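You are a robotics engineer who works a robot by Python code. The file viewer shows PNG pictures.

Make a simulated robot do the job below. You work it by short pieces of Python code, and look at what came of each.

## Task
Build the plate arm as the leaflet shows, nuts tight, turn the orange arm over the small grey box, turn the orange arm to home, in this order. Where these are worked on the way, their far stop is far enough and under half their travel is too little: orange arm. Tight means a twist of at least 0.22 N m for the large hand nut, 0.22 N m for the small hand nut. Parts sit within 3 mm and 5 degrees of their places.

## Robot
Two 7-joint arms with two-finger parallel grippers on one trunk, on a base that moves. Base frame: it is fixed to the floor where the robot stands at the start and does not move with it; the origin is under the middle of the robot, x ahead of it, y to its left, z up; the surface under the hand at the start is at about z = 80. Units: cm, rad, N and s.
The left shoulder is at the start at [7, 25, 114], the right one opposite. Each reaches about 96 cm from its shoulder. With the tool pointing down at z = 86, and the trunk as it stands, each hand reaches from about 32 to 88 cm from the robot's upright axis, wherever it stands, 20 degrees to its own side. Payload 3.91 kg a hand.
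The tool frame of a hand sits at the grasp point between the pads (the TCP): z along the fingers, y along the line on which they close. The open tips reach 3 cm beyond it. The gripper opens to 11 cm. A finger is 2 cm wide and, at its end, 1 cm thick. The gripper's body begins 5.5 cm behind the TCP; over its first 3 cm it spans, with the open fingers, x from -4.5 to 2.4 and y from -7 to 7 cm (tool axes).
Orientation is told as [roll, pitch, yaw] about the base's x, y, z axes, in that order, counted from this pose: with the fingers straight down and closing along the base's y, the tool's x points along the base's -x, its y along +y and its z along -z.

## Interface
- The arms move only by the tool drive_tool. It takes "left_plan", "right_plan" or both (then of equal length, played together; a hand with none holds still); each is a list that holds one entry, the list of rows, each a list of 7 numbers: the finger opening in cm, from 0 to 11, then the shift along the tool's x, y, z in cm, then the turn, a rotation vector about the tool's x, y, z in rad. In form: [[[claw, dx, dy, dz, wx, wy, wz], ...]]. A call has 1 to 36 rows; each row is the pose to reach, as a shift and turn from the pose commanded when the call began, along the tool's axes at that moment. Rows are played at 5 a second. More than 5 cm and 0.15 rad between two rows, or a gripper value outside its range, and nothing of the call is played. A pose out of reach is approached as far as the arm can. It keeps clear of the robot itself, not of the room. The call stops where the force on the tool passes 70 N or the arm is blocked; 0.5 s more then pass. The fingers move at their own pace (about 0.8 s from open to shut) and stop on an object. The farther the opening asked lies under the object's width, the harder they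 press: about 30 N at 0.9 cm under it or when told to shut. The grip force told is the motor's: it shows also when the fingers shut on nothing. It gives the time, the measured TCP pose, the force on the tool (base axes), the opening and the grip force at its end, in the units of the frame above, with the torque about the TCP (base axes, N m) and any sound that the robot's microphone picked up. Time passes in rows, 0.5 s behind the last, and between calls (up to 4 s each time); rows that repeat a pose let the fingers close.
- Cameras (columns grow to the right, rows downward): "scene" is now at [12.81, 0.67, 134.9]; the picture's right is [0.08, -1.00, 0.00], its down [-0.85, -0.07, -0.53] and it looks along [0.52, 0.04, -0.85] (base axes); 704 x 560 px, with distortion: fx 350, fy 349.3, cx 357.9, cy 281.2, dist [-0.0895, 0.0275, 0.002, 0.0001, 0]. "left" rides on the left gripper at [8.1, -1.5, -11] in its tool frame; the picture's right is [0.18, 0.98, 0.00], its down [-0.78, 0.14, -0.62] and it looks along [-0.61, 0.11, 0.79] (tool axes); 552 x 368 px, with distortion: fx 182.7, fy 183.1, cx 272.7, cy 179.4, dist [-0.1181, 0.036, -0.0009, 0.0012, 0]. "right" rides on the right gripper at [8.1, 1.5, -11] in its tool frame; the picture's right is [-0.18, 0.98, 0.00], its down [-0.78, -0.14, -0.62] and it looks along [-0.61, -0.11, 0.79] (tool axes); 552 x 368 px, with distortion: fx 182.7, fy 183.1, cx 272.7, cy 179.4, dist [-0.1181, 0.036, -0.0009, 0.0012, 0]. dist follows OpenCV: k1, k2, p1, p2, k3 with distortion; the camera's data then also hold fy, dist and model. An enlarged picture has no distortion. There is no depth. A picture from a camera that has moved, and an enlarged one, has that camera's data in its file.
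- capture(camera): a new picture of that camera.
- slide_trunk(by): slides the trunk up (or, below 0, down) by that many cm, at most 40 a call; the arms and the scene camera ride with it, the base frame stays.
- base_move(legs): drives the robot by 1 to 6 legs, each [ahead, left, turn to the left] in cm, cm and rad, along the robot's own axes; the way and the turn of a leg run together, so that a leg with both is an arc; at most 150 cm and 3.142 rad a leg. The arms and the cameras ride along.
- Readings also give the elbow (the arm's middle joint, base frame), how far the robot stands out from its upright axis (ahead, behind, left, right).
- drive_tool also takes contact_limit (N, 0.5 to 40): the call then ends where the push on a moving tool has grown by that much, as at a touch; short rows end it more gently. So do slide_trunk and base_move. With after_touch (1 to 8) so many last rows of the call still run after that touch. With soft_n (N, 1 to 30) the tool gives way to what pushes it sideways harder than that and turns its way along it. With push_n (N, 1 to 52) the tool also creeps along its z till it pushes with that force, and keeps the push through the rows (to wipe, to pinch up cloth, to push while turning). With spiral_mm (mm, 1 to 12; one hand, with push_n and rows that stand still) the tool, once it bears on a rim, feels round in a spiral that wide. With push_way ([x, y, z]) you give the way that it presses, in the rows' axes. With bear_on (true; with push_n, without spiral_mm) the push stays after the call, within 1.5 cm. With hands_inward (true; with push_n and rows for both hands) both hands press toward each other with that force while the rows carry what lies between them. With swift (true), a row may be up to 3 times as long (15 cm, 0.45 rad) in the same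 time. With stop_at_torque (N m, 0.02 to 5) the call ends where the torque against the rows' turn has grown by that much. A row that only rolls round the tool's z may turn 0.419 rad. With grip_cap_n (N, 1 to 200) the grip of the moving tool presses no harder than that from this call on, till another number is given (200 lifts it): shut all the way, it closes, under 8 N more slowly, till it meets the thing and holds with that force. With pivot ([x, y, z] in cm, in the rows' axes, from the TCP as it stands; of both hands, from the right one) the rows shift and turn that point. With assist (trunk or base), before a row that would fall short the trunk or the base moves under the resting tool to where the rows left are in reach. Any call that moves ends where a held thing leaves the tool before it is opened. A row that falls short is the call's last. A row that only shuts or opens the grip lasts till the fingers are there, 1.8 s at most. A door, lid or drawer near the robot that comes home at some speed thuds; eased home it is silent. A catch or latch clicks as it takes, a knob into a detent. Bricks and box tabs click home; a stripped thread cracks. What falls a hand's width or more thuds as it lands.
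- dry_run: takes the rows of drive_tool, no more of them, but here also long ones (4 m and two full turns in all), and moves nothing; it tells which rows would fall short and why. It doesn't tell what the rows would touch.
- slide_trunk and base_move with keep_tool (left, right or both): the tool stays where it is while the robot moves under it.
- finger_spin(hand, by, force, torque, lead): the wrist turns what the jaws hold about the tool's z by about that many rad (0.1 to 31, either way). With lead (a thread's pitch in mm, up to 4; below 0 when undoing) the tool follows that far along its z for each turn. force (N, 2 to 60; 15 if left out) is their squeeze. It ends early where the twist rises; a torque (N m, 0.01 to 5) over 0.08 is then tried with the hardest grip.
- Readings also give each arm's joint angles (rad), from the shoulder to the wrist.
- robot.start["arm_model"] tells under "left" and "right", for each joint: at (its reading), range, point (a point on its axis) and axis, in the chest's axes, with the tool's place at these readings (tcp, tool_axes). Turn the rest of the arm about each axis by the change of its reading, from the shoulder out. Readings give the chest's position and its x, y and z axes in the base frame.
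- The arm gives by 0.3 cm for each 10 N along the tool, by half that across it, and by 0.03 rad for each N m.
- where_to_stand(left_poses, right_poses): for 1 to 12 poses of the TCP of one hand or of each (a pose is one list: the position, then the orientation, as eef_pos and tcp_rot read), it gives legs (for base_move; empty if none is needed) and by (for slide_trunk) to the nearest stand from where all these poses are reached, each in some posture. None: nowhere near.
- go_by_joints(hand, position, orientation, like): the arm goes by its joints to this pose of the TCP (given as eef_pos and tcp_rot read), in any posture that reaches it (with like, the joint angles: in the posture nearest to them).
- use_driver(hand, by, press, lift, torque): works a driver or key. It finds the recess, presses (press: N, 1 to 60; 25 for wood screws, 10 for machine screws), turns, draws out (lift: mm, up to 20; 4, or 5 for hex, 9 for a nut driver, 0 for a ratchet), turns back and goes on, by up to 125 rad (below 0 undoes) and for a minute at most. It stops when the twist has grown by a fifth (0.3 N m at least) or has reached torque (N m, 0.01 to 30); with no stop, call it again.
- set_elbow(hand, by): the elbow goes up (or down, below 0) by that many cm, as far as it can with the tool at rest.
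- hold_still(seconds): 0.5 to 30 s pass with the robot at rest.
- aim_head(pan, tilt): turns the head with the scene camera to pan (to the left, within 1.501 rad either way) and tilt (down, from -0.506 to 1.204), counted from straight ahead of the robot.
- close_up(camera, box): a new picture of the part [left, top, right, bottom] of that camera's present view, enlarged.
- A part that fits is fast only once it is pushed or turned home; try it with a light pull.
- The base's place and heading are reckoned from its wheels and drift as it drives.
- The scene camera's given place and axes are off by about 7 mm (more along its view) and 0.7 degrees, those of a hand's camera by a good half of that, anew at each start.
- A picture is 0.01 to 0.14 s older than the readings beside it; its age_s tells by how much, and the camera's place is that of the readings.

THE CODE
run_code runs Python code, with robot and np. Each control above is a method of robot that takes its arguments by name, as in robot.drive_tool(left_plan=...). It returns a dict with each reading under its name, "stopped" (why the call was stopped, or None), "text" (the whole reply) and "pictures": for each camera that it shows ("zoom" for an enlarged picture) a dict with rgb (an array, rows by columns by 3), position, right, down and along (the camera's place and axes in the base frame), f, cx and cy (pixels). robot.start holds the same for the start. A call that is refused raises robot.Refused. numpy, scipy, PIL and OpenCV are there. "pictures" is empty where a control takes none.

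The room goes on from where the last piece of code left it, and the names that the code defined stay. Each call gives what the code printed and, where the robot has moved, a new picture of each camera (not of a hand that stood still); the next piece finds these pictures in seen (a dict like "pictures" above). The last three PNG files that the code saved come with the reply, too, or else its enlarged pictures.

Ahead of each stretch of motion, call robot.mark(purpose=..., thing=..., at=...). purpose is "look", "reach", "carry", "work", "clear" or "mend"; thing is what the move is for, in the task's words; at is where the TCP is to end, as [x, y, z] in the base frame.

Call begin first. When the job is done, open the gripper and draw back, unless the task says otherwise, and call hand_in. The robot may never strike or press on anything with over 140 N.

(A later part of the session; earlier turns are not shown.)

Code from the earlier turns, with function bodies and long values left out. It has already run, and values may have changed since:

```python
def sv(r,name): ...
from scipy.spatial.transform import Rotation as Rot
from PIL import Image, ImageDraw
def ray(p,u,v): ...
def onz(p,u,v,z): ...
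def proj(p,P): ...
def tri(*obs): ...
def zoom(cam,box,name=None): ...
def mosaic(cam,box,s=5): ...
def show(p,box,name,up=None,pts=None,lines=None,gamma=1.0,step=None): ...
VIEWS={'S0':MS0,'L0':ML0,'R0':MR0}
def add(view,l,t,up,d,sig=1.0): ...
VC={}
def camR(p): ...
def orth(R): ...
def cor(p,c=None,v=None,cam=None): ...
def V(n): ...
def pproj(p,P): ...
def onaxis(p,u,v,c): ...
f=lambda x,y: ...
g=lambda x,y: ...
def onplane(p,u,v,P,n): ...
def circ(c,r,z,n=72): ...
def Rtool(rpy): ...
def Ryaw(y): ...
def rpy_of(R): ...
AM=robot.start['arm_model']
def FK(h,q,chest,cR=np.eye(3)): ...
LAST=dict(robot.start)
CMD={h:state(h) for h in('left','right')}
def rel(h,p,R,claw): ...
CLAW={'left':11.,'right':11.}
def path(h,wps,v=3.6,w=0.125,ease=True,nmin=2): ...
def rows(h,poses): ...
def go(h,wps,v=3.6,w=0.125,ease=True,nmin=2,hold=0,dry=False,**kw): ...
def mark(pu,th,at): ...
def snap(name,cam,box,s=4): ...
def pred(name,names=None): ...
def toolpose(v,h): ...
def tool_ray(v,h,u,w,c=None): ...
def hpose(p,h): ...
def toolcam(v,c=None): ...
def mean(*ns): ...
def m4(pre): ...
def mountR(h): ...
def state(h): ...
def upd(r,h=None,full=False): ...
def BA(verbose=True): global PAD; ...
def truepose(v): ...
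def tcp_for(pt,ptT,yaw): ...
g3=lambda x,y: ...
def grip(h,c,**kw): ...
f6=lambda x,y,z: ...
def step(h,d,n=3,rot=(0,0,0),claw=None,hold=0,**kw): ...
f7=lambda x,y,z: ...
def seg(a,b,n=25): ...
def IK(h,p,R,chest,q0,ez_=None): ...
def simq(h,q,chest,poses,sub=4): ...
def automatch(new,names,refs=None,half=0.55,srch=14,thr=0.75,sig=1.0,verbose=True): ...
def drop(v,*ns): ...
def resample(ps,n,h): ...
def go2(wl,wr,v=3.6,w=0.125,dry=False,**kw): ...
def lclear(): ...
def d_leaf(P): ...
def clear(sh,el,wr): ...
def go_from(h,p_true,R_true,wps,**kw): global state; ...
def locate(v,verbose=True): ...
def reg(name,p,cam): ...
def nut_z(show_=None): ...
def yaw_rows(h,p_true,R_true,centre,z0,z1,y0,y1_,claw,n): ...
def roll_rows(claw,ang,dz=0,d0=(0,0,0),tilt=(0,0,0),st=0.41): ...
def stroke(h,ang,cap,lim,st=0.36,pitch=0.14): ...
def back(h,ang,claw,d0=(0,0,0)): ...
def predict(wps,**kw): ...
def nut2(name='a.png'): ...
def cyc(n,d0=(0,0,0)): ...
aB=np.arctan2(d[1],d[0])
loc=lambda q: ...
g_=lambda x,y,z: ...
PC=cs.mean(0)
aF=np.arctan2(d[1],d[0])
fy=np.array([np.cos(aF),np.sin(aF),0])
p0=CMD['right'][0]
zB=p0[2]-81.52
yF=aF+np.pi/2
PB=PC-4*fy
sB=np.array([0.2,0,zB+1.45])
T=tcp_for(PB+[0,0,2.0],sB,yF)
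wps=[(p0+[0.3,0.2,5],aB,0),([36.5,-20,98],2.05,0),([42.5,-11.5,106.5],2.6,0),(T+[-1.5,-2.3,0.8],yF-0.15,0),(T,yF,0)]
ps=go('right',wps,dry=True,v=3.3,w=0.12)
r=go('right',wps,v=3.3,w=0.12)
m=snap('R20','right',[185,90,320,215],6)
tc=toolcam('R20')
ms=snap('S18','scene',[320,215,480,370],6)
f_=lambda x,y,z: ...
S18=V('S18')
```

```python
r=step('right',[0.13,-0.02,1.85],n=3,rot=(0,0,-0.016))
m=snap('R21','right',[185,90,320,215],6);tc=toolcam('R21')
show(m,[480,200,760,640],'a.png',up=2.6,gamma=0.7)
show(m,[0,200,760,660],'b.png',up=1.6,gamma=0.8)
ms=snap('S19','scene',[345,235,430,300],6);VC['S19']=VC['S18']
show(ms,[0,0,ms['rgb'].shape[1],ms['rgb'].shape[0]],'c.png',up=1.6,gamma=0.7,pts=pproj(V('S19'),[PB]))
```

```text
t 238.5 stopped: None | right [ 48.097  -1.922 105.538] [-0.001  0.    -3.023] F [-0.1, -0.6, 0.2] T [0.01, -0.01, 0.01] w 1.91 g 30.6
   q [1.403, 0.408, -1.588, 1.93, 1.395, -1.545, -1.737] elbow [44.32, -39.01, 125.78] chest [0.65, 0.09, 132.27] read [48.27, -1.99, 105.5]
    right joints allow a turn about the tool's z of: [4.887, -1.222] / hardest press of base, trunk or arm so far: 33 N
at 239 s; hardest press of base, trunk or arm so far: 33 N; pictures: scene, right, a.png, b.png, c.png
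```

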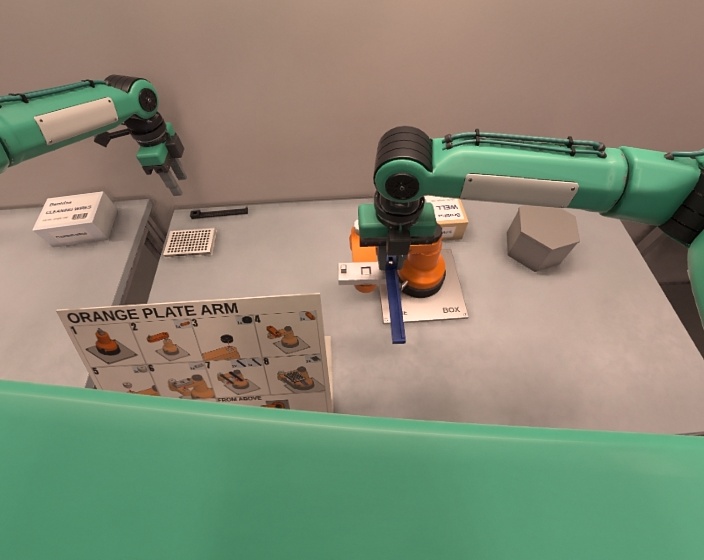

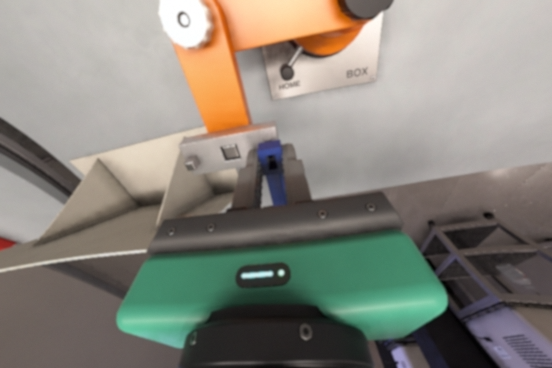

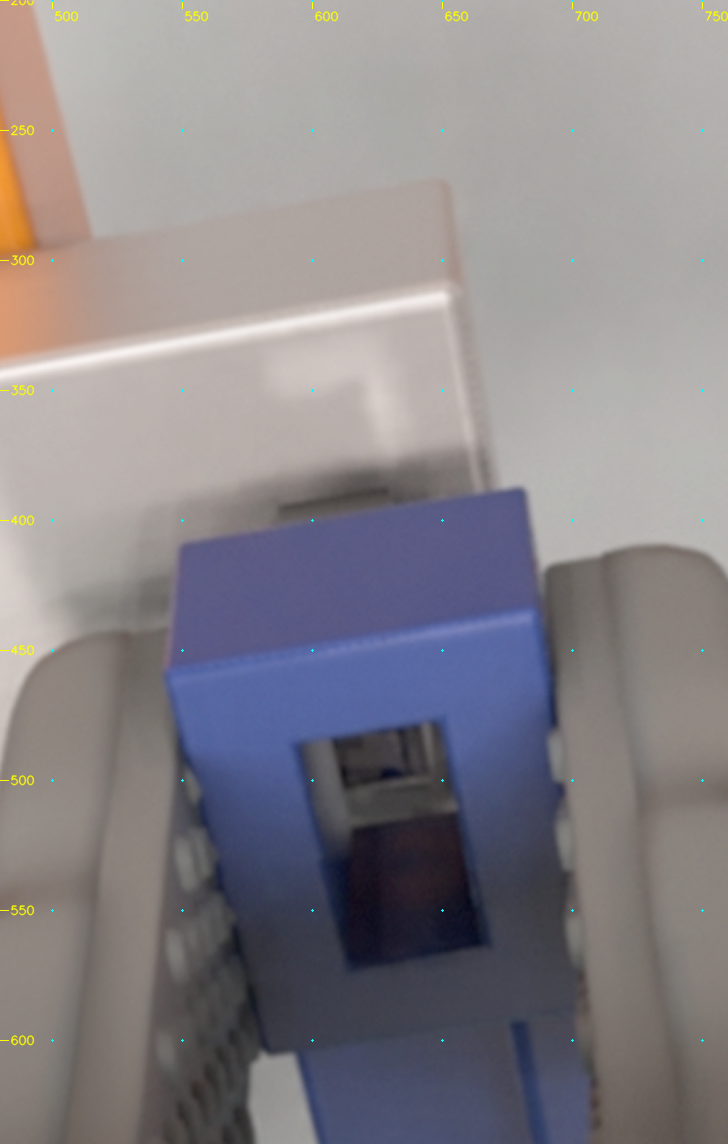

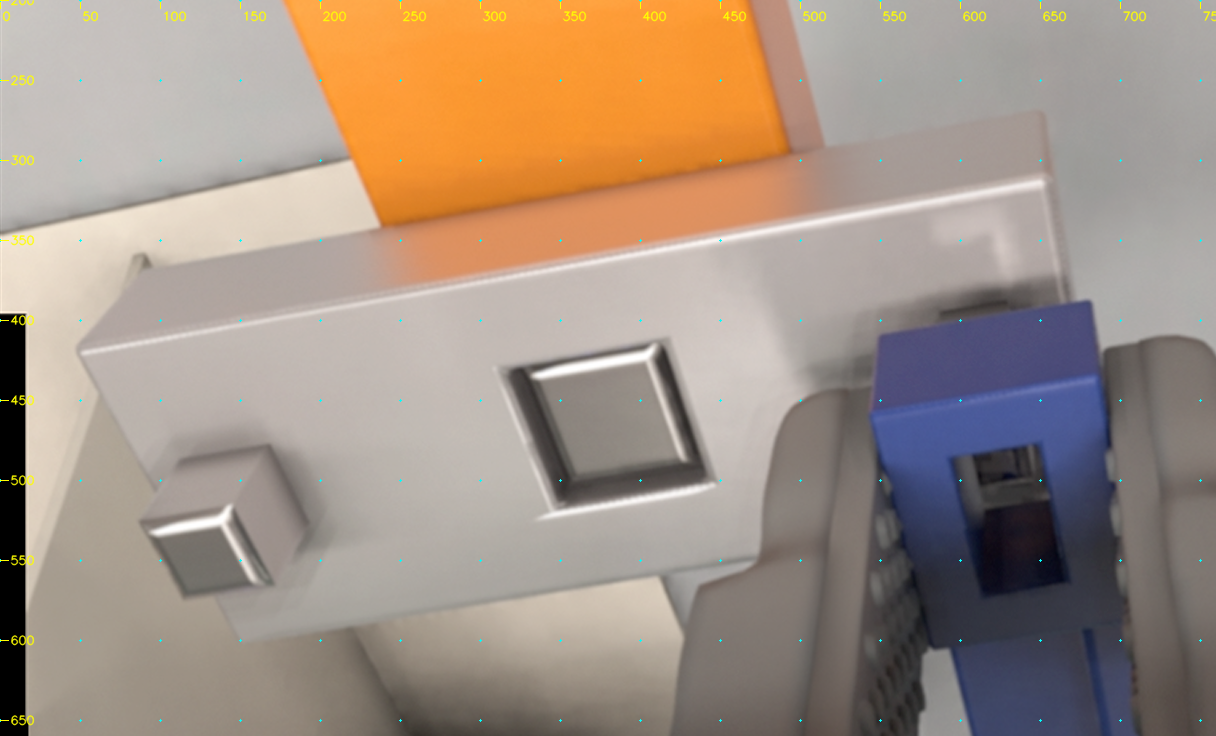

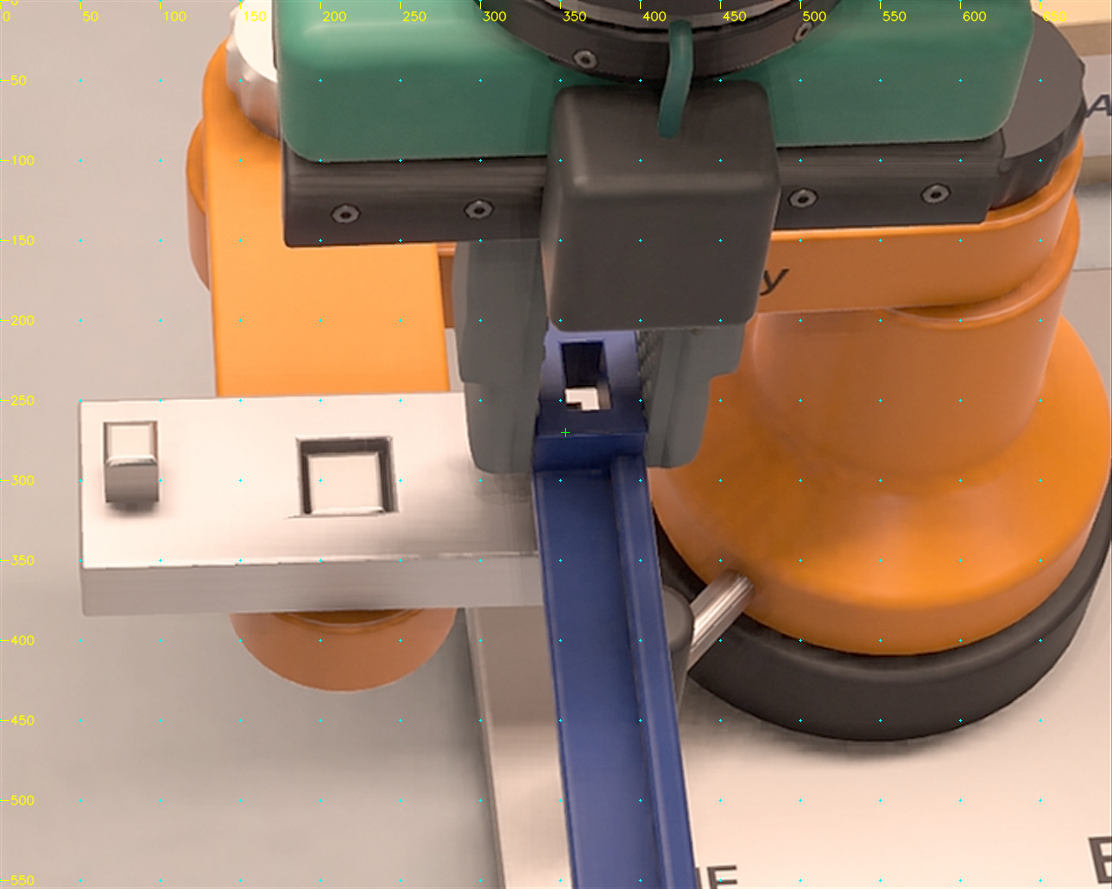

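```python
f_=lambda x,y,z:onz(tc,480+x/2.6,200+y/2.6,z);f2=lambda x,y,z:onz(tc,x/1.6,200+y/1.6,z)
for z in(4.55,4.7):
    print(z,'base',f_(280,508,z),f_(388,490,z),'far top corner',f_(432,779,z-1.2),'corners',f2(78,352,z),f2(1049,178,z),f2(243,641,z))
print('slot bottom far edge',f_(350,828,3.2),f_(455,813,3.2))
S19=V('S19');print('scene slot',onz(S19,585/1.6,376/1.6,105.52-1.72),'far edge of slot bottom',onz(S19,582/1.6,387/1.6,105.52-3.19),'peg far right corner',onz(S19,582/1.6,402/1.6,102.1),PB)
```

```text
4.55 base [ 0.84  -0.555  4.55 ] [0.841 0.116 4.55 ] far top corner [-0.5    0.142  3.35 ] corners [ 1.947 -9.167  4.55 ] [2.019 0.733 4.55 ] [-1.741 -9.139  4.55 ]
4.7 base [ 0.768 -0.574  4.7  ] [0.769 0.104 4.7  ] far top corner [-0.592  0.129  3.5  ] corners [ 1.886 -9.266  4.7  ] [1.958 0.727 4.7  ] [-1.837 -9.239  4.7  ]
slot bottom far edge [-0.662 -0.392  3.2  ] [-0.67   0.252  3.2  ]
scene slot [ 48.4   -2.07 103.8 ] far edge of slot bottom [ 49.203  -2.107 102.33 ] peg far right corner [ 49.028  -2.13  102.1  ] [ 48.292  -1.832 102.15 ]
at 239 s; hardest press of base, trunk or arm so far: 33 N; pictures: none, as the robot has not moved
```

```python
print([k for k in VIEWS][-12:])
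a=robot.capture(camera='right')['pictures']['right'];Image.fromarray(a['rgb']).resize((1104,736)).save('a.png')
b=robot.capture(camera='scene')['pictures']['scene'];Image.fromarray(b['rgb']).resize((1056,840)).save('b.png')
v=[k for k in VIEWS if VIEWS[k]['cam']=='right'][-1];p=VIEWS[v];print(v,p['rgb'].shape)
show(p,[0,0,p['rgb'].shape[1],p['rgb'].shape[0]],'c.png')
```

```text
['S15', 'L17', 'S16', 'L18', 'L19', 'S17', 'R18', 'R19', 'R20', 'S18', 'R21', 'S19']
R21 (910, 1004, 3)
at 239 s; hardest press of base, trunk or arm so far: 33 N; pictures: a.png, b.png, c.png
```

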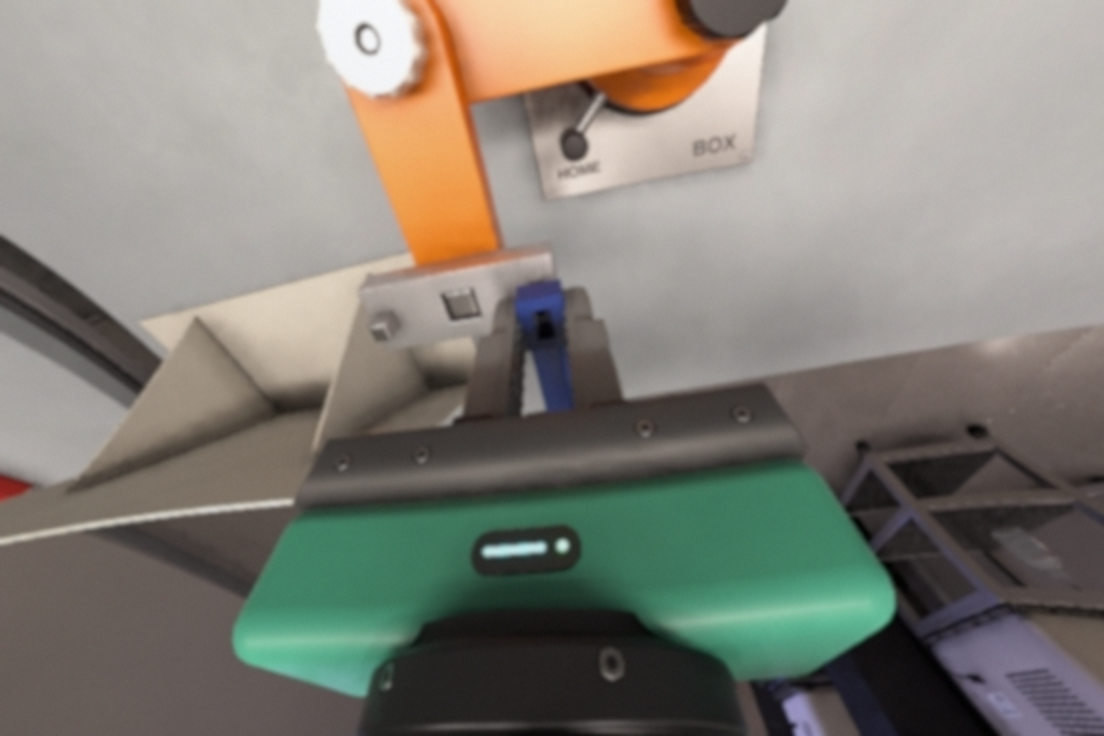

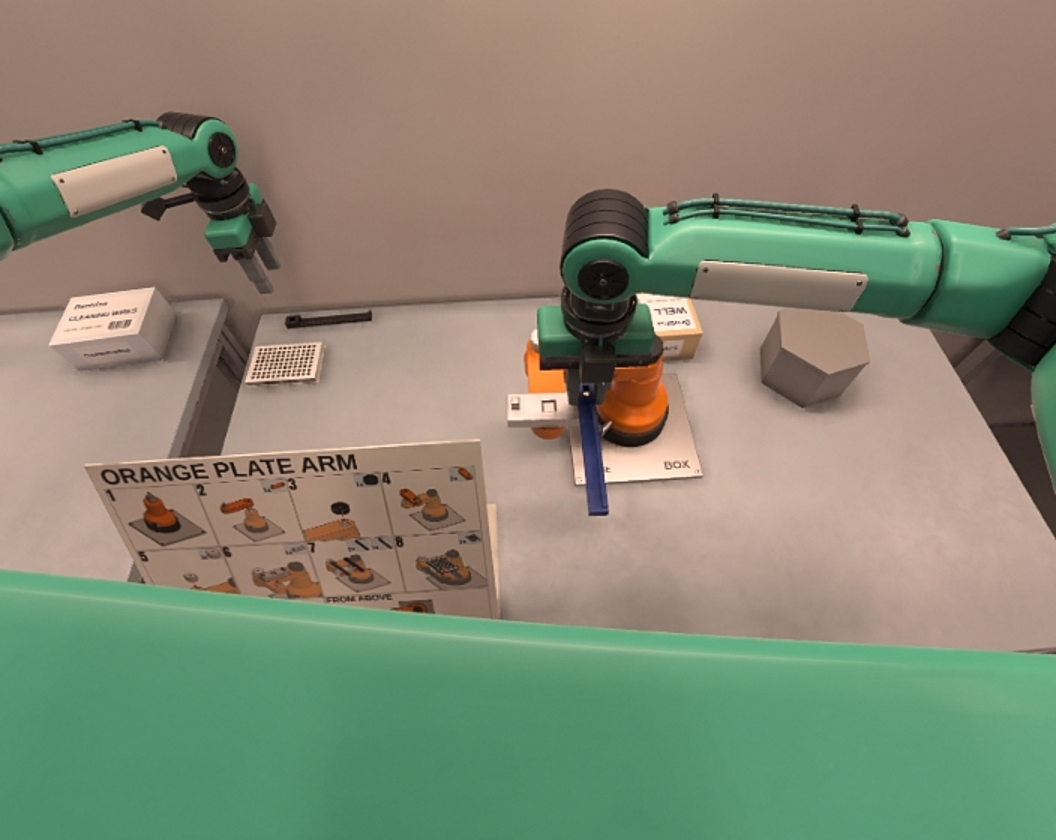

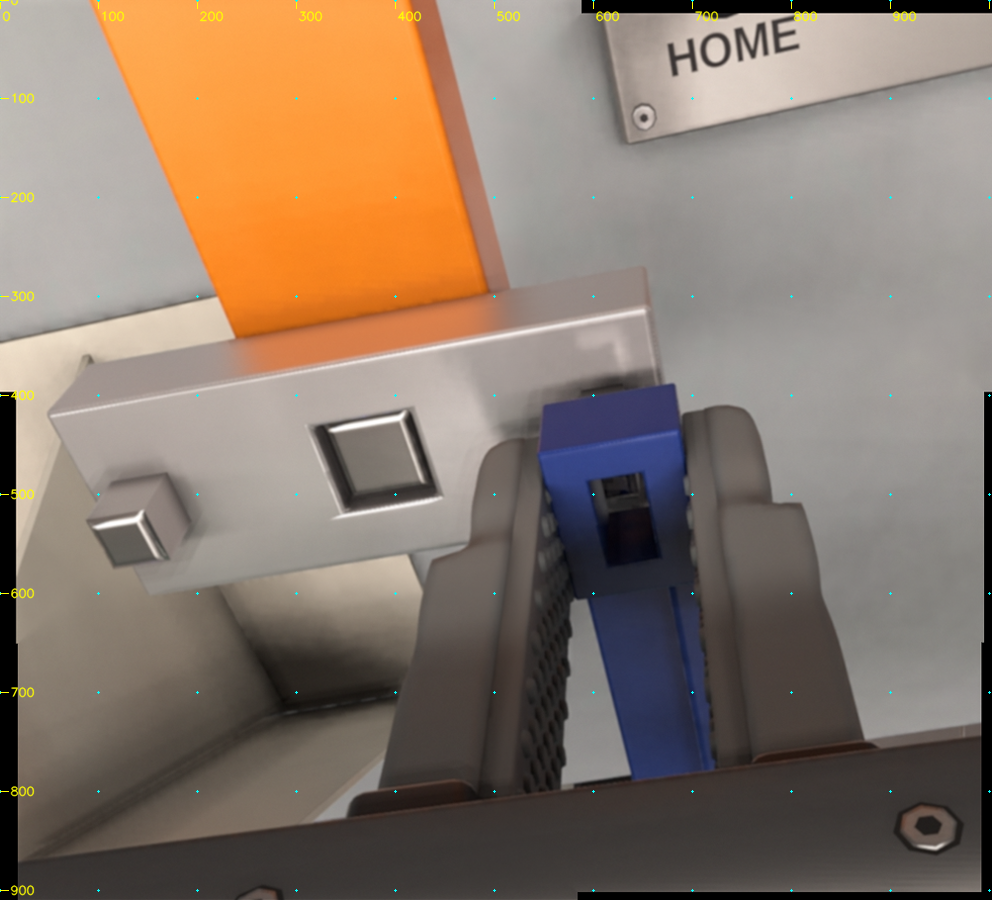

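```python
mark('carry','blue finger',[48.15,-1.75,104.05])
step('right',[0,-0.22,0.05],n=1)
m=snap('R22','right',[170,100,330,220],5)
print(m['rgb'].shape,m['cx'],m['cy'],VIEWS['R21']['cx'],VIEWS['R21']['cy'],m['f'],VIEWS['R21']['f'])
dx=m['cx']-VIEWS['R21']['cx'];dy=m['cy']-VIEWS['R21']['cy']
show(VIEWS['R21'],[520,340,740,600],'a.png',up=3.5,gamma=0.7)
show(m,[520+dx,340+dy,740+dx,600+dy],'b.png',up=3.5,gamma=0.7)
```

```text
t 239.3 stopped: None | right [ 48.068  -1.781 105.677] [-0.002  0.001 -3.022] F [0.2, 0.1, -0.9] T [0.01, 0.01, -0.02] w 1.91 g 29.4
   q [1.403, 0.401, -1.588, 1.927, 1.393, -1.545, -1.731] elbow [44.2, -39.09, 126.28] chest [0.65, 0.09, 132.27] read [48.1, -1.72, 105.44]
    right joints allow a turn about the tool's z of: [4.887, -1.222] / hardest press of base, trunk or arm so far: 33 N
(708, 996, 3) 625.9870062370063 457.91060291060296 636.3691903975117 627.7393721450092 913.5 1096.1999999999998
at 239 s; hardest press of base, trunk or arm so far: 33 N; pictures: scene, a.png, b.png
```

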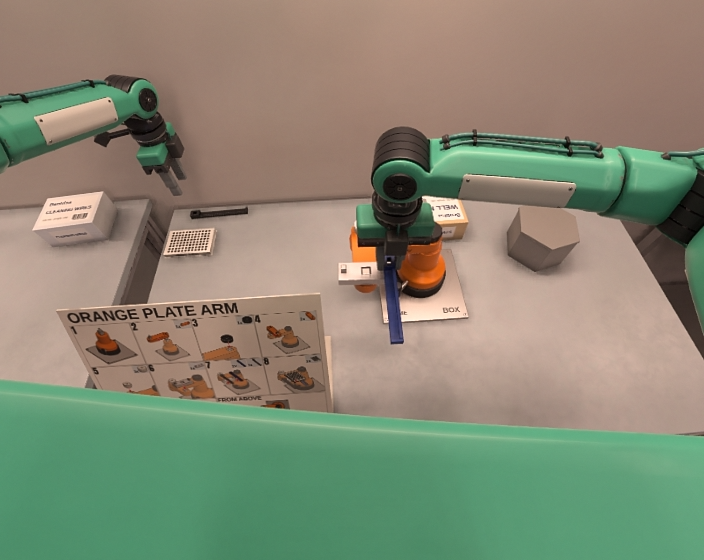

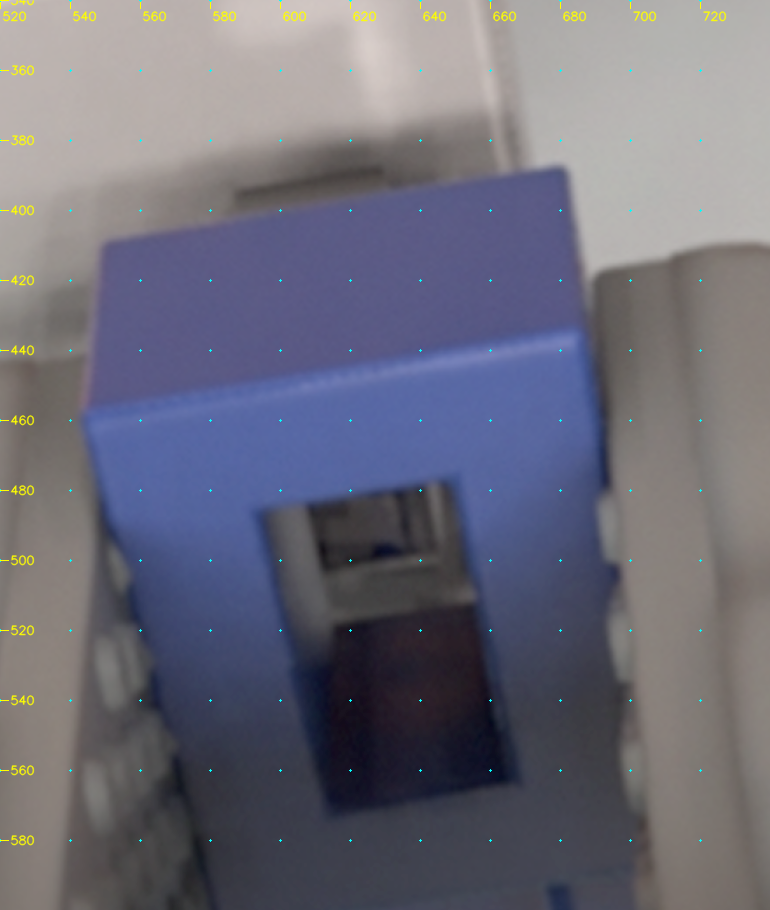

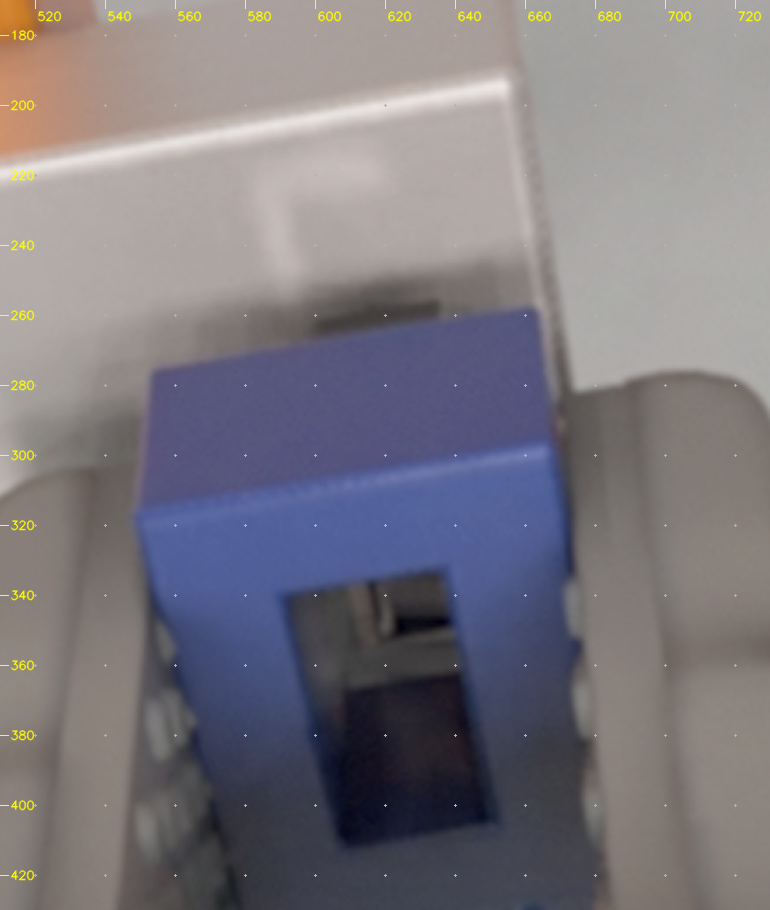

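```python
for v,pp,hh in [('R21',[(587,394),(629,388)],[(593.5,486),(651,476),(613,573),(669,563),(549,409),(682,387)]),('R22',[(600,260.5),(635,256)],[(590,339.5),(638,332),(607,412.5),(653,404.5),(553.5,276),(663.5,258)])]:
    t=toolcam(v)
    for z in (4.5,4.7): print(v,z,[onz(t,*q,z) for q in pp],np.mean([onz(t,*q,z) for q in pp],0))
    print([onz(t,*q,1.72) for q in hh[:4]],np.mean([onz(t,*q,1.72) for q in hh[:4]],0),[onz(t,*q,3.2) for q in hh[4:]])
```

```text
R21 4.5 [array([ 0.889, -0.555,  4.5  ]), array([0.873, 0.118, 4.5  ])] [ 0.881 -0.218  4.5  ]
R21 4.7 [array([ 0.794, -0.58 ,  4.7  ]), array([0.778, 0.101, 4.7  ])] [ 0.786 -0.239  4.7  ]
[array([ 0.836, -0.396,  1.72 ]), array([0.852, 0.415, 1.72 ]), array([-0.663, -0.404,  1.72 ]), array([-0.633,  0.433,  1.72 ])] [0.098 0.012 1.72 ] [array([ 1.372, -0.989,  3.2  ]), array([1.374, 0.985, 3.2  ])]
R22 4.5 [array([ 0.892, -0.261,  4.5  ]), array([0.866, 0.408, 4.5  ])] [0.879 0.073 4.5  ]
R22 4.7 [array([ 0.796, -0.283,  4.7  ]), array([0.77 , 0.395, 4.7  ])] [0.783 0.056 4.7  ]
[array([ 0.842, -0.399,  1.72 ]), array([0.842, 0.41 , 1.72 ]), array([-0.668, -0.397,  1.72 ]), array([-0.644,  0.429,  1.72 ])] [0.093 0.011 1.72 ] [array([ 1.364, -0.985,  3.2  ]), array([1.362, 0.974, 3.2  ])]
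at 239 s; hardest press of base, trunk or arm so far: 33 N; pictures: none, as the robot has not moved
```

```python
r=step('right',[0,0.02,1.45],n=5,contact_limit=6)
m=snap('R23','right',[170,100,330,220],5)
show(m,[330,100,900,560],'b.png',gamma=0.7)
```

```text
t 240.8 stopped: None | right [ 48.21   -1.728 104.176] [-0.001  0.001 -3.023] F [-0.4, -0.9, -0.8] T [-0.02, -0.02, 0.05] w 1.91 g 30.1
   q [1.384, 0.4, -1.602, 1.918, 1.37, -1.529, -1.737] elbow [44.07, -38.95, 125.4] chest [0.66, 0.09, 132.27] read [48.02, -1.72, 104.17]
    right joints allow a turn about the tool's z of: [4.887, -1.222] / hardest press of base, trunk or arm so far: 33 N
at 241 s; hardest press of base, trunk or arm so far: 33 N; pictures: scene, right, b.png
```

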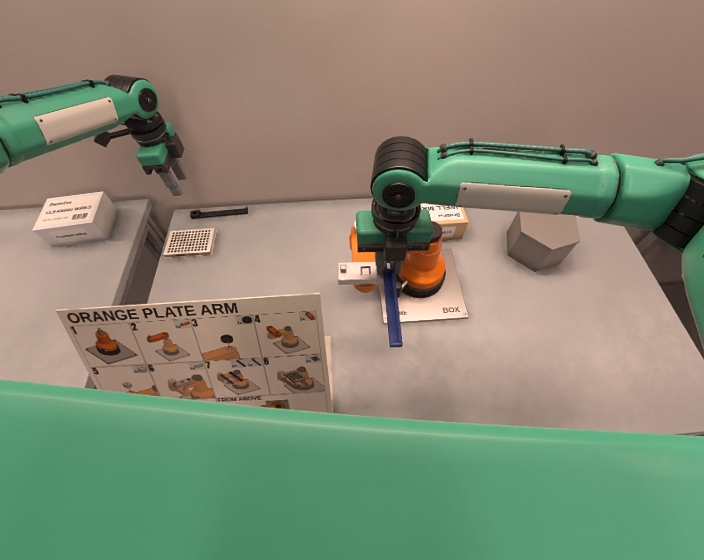

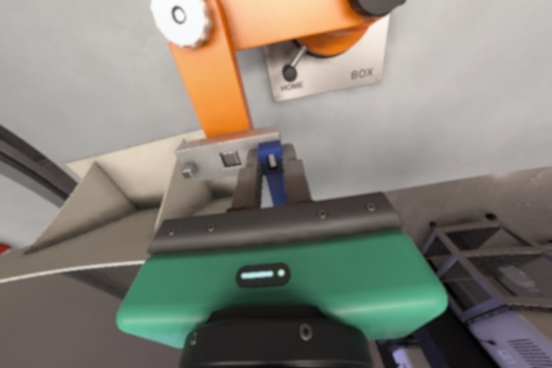

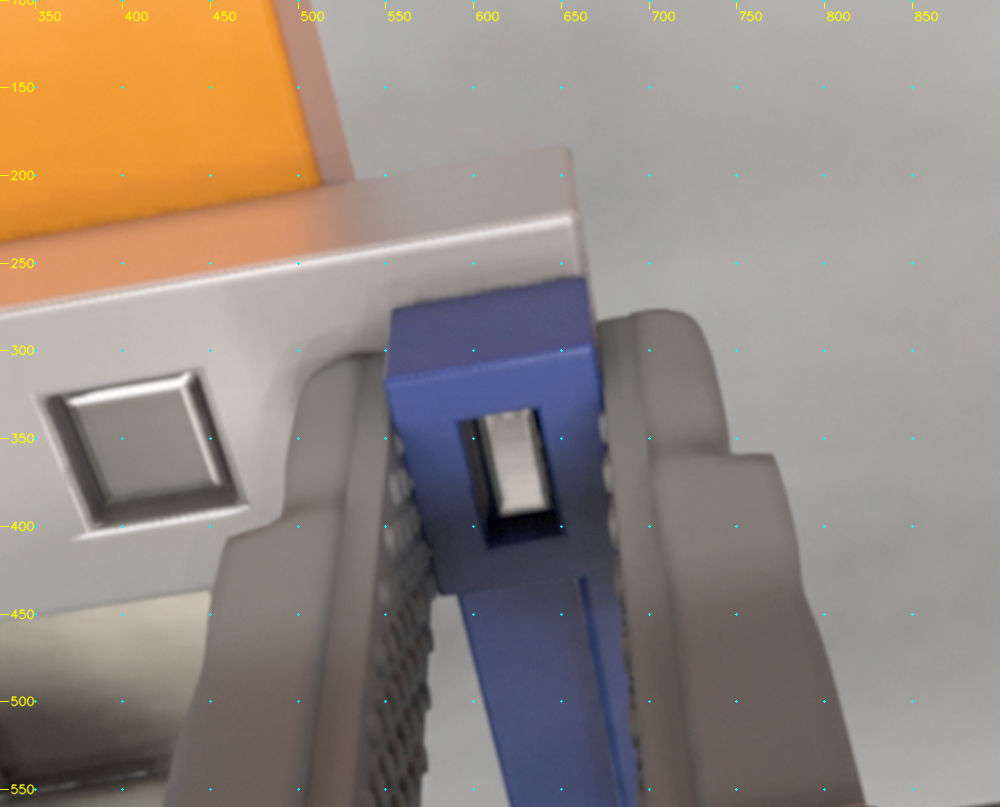

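```python
mark('work','blue finger',[48.1,-1.72,104.0])
r=step('right',[0,0,0],n=7,push_n=20)
print(r['text'])
m=snap('R24','right',[170,100,330,220],5)
show(m,[330,100,900,560],'b.png',gamma=0.7)
```

```text
t 242.4 stopped: None | right [ 48.071  -1.788 103.985] [-0.009  0.004 -3.023] F [-2.3, -2.9, 20.2] T [0.2, 0.01, -0.05] w 1.91 g 30.3
   q [1.377, 0.401, -1.602, 1.915, 1.361, -1.52, -1.74] elbow [43.88, -38.73, 124.99] chest [0.37, 0.06, 132.22] read [48.09, -1.71, 103.98]
    left_mean force: [0.21, 0.08, -0.1] / right_mean force: [-1.4, -3.18, 16.9] / right joints allow a turn about the tool's z of: [4.887, -1.222] / heard: snap / hardest press of base, trunk or arm so far: 33 N
time: 242.4
left_eef_pos: [70.36, 46.99, 100.72]
left_tcp_rot: [0.002, -0.009, -1.412]
left_wrist_force: [0.2, 0.5, 0.4]
left_mean force: [0.21, 0.08, -0.1]
left_wrist_torque: [0.01, -0.03, 0.01]
left_width: 4.25
left_gripper_force: 0.0
left_joint angles: [1.538, 0.838, -1.876, 1.091, 1.716, -1.262, -1.18]
left_elbow: [35.48, 53.66, 130.78]
right_eef_pos: [48.09, -1.71, 103.98]
right_tcp_rot: [-0.008, 0.003, -3.024]
right_wrist_force: [-2.3, -2.9, 20.2]
right_mean force: [-1.4, -3.18, 16.9]
right_wrist_torque: [0.2, 0.01, -0.05]
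right_width: 1.91
right_gripper_force: 30.3
right_joint angles: [1.377, 0.401, -1.602, 1.915, 1.361, -1.52, -1.74]
right_elbow: [43.88, -38.73, 124.99]
right joints allow a turn about the tool's z of: [4.887, -1.222]
trunk travel left (down, up): [-75.7, 18.3]
robot x, y, heading: [0.31, -0.13, -0.002]
stands out: [76.3, 29.0, 61.3, 45.0]
chest position: [0.37, 0.06, 132.22]
chest axes: [[1.0, 0.0, -0.0026], [0.0, 1.0, -0.0008], [0.0026, 0.0008, 1.0]]
head pan, tilt: [0.084, 1.014]
heard: snap
hardest press of base, trunk or arm so far: 33 N
at 242 s; hardest press of base, trunk or arm so far: 33 N; pictures: scene, b.png
```

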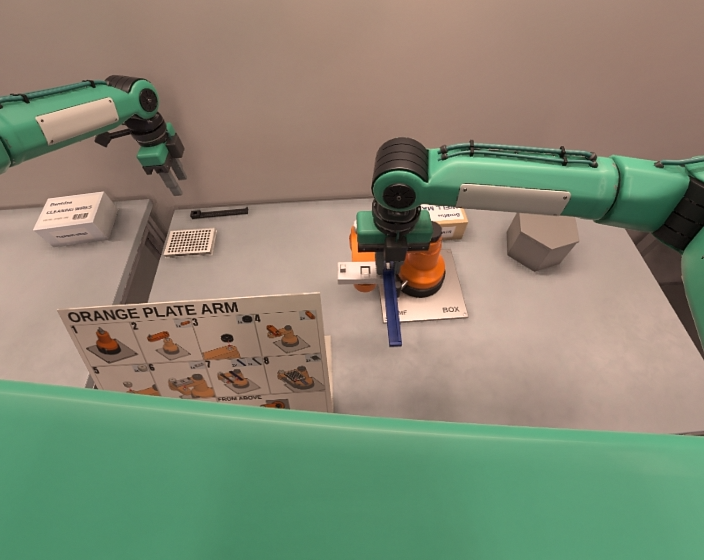

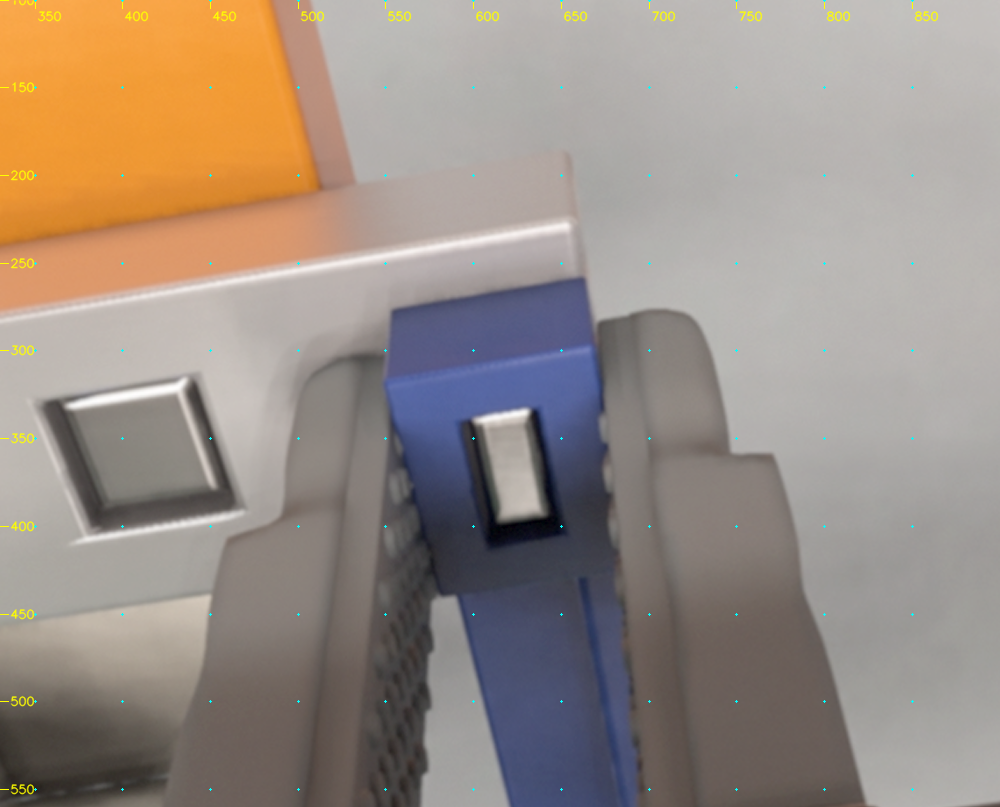

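```python
import os
p=VIEWS['S0'];show(p,[0,0,3638,1931],'a.png')
print(os.listdir('pics')[:20],len(os.listdir('pics')))
s=robot.start['pictures']['scene'];Image.fromarray(s['rgb']).resize((1408,1120),Image.BICUBIC).save('b.png')
```

```text
['738_right.png', '294_right.json', '011_zoom.png', '813_left.json', '106_zoom.png', '459_right.png', '001_scene.png', '408_zoom.png', '122_zoom.png', '624_zoom.json', '458_zoom.json', '272_zoom.png', '558_scene.png', '438_right.json', '938_right.png', '252_zoom.png', '176_zoom.json', '477_zoom.json', '090_zoom.json', '196_zoom.json'] 1942
at 242 s; hardest press of base, trunk or arm so far: 33 N; pictures: a.png, b.png
```

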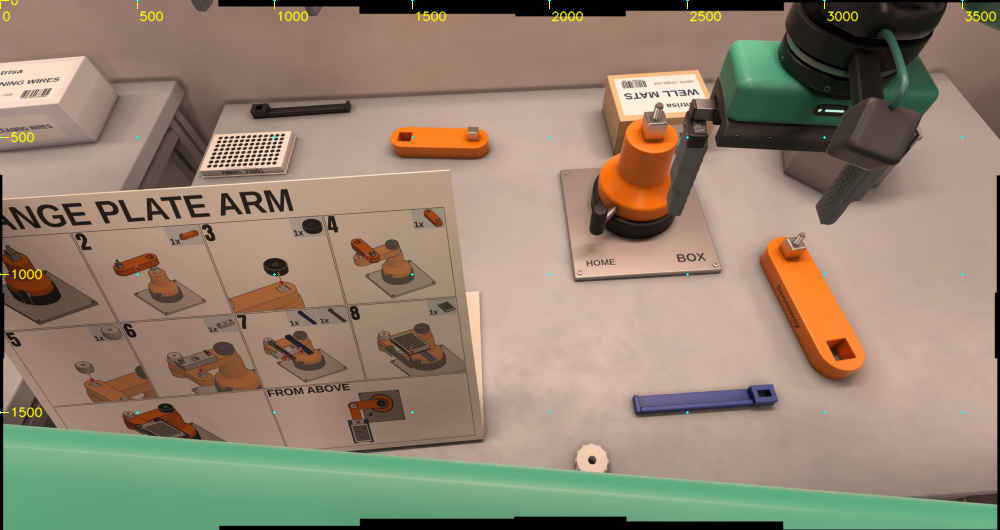

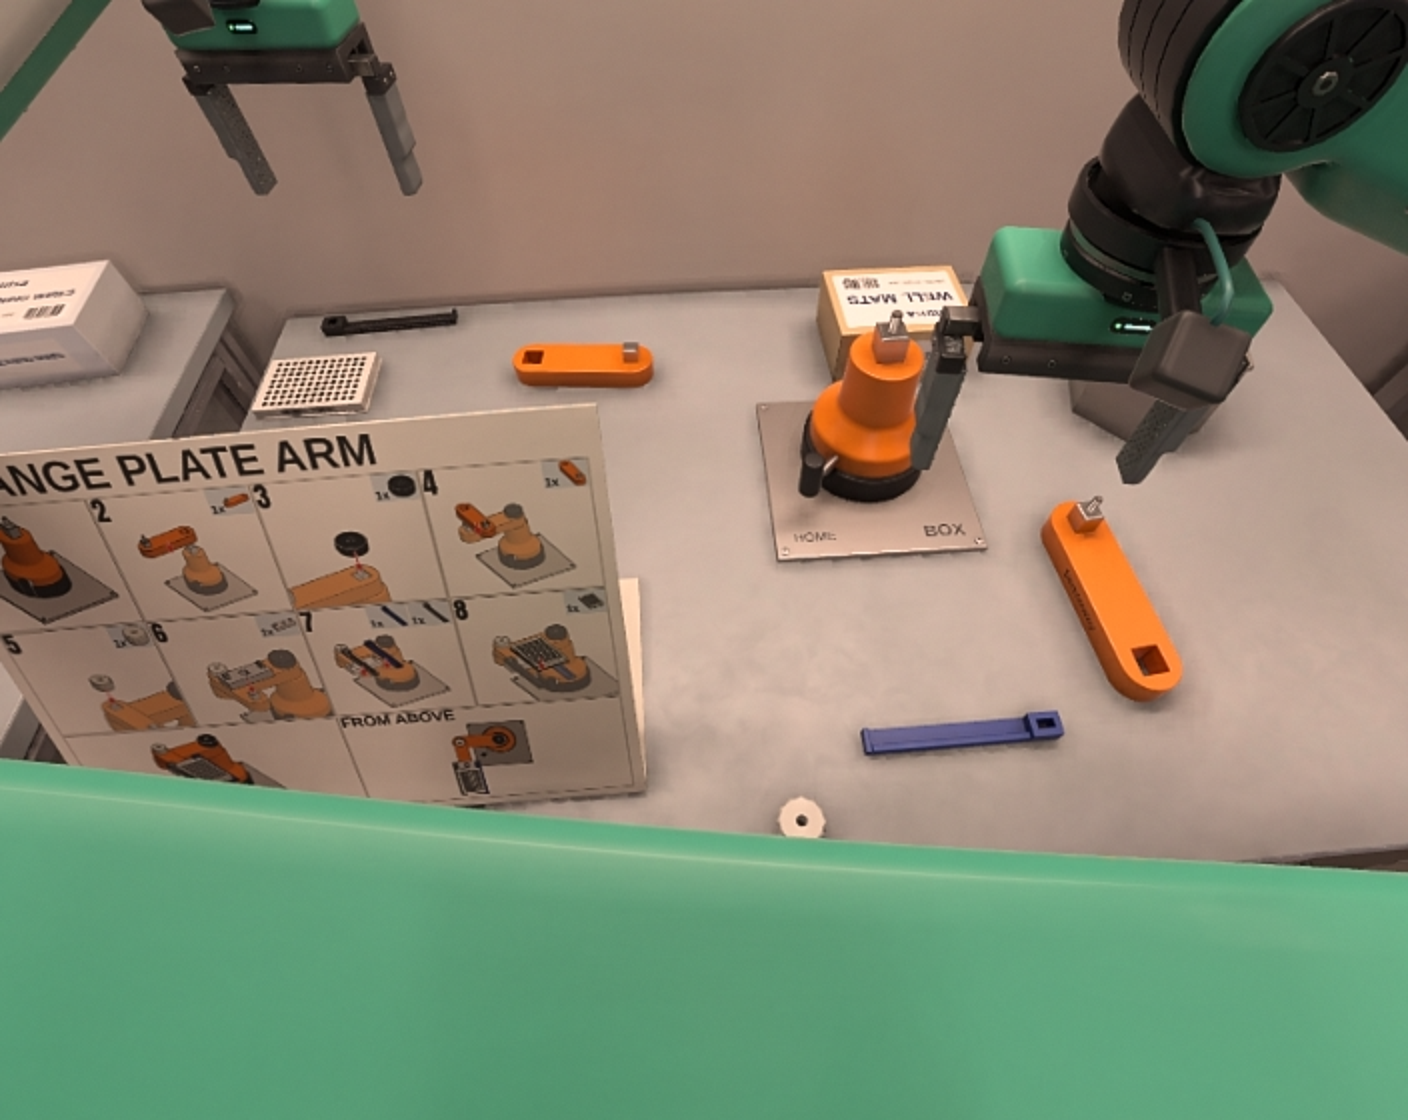

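```python
def Rz(a): return Rot.from_rotvec([0,0,a]).as_matrix()
def simq2(h,q,chest,hd,poses,sub=4):
    C=Rz(hd);o=simq(h,q,np.zeros(3),[(C.T@(p-chest),C.T@R,c) for p,R,c in poses],sub)
    return [(q_,pts@C.T+chest) for q_,pts in o]
def line(p0,y0,p1,y1,n): return [(np.array(p0)+(np.array(p1)-np.array(p0))*a,Ryaw(y0+(y1-y0)*a),0) for a in np.linspace(0,1,n+1)[1:]]
print(AM['left']['range'],AM['right']['range'])
ch=np.array([0.65,0.09,132.27])
pts,t,_,_=FK('left',LAST['left_joint angles'],ch);print(pts,t)
L1=np.linalg.norm(pts[3]-pts[1]);L2=np.linalg.norm(pts[5]-pts[3]);print(L1,L2,np.linalg.norm(t-pts[5]))
Kh=np.array([76.97,52.22,83.35])
for hd,fw,dz in [(0,0,0),(-0.28,0,0),(-0.28,0,-6),(-0.35,0,-4),(0,7,0),(0,7,-5),(-0.2,4,-4),(-0.2,4,0)]:
    c=ch+[fw,0,dz];C=Rz(hd)
    sh=C@(pts[1]-ch)+c;wr=Kh+[0,0,np.linalg.norm(t-pts[5])]
    print(hd,fw,dz,'sh',sh,'dist',np.linalg.norm(wr-sh).round(1),'of',(L1+L2).round(1),'now',np.linalg.norm(pts[5]-pts[1]).round(1))
s=robot.capture(camera='scene')['pictures']['scene']
print(robot.where_to_stand(left_poses=[[76.97,52.22,83.35,0,0,-1.41],[47.47,6.1,104,0,0,-3.02],[66.7,50.3,83.3,0,0,-1.41],[40,1.1,104.3,0,0,-3.02]])['text'])
```

```text
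[[-1.15192, 2.96706], [-0.40143, 2.56563], [-2.56563, 2.56563], [0.03491, 2.51327], [-2.86234, 2.86234], [-2.00713, 2.00713], [-3.00197, 3.00197]] [[-1.15192, 2.96706], [-0.40143, 2.56563], [-2.56563, 2.56563], [0.03491, 2.51327], [-2.86234, 2.86234], [-2.00713, 2.00713], [-3.00197, 3.00197]]
[[  7.21   17.48  132.34 ]
 [  7.21   25.04  132.34 ]
 [ 15.236  33.962 132.113]
 [ 35.351  53.499 130.94 ]
 [ 46.899  52.765 127.728]
 [ 70.29   47.16  120.342]
 [ 70.339  47.117 114.843]] [ 70.461  46.992 101.344]
40.04725083539212 37.057045860340516 19.000454933425736
0 0 0 sh [  7.21  25.04 132.34] dist 80.7 of 77.1 now 67.9
-0.28 0 0 sh [ 13.85   22.255 132.34 ] dist 76.0 of 77.1 now 67.9
-0.28 0 -6 sh [ 13.85   22.255 126.34 ] dist 73.9 of 77.1 now 67.9
-0.35 0 -4 sh [ 15.368  21.278 128.34 ] dist 73.7 of 77.1 now 67.9
0 7 0 sh [ 14.21  25.04 132.34] dist 74.7 of 77.1 now 67.9
0 7 -5 sh [ 14.21  25.04 127.34] dist 72.8 of 77.1 now 67.9
-0.2 4 -4 sh [ 16.036  23.239 128.34 ] dist 72.3 of 77.1 now 67.9
-0.2 4 0 sh [ 16.036  23.239 132.34 ] dist 73.8 of 77.1 now 67.9
legs: [[15.0, 7.5, 0.0]]
by: -10.0
at 242 s; hardest press of base, trunk or arm so far: 33 N; pictures: scene
```

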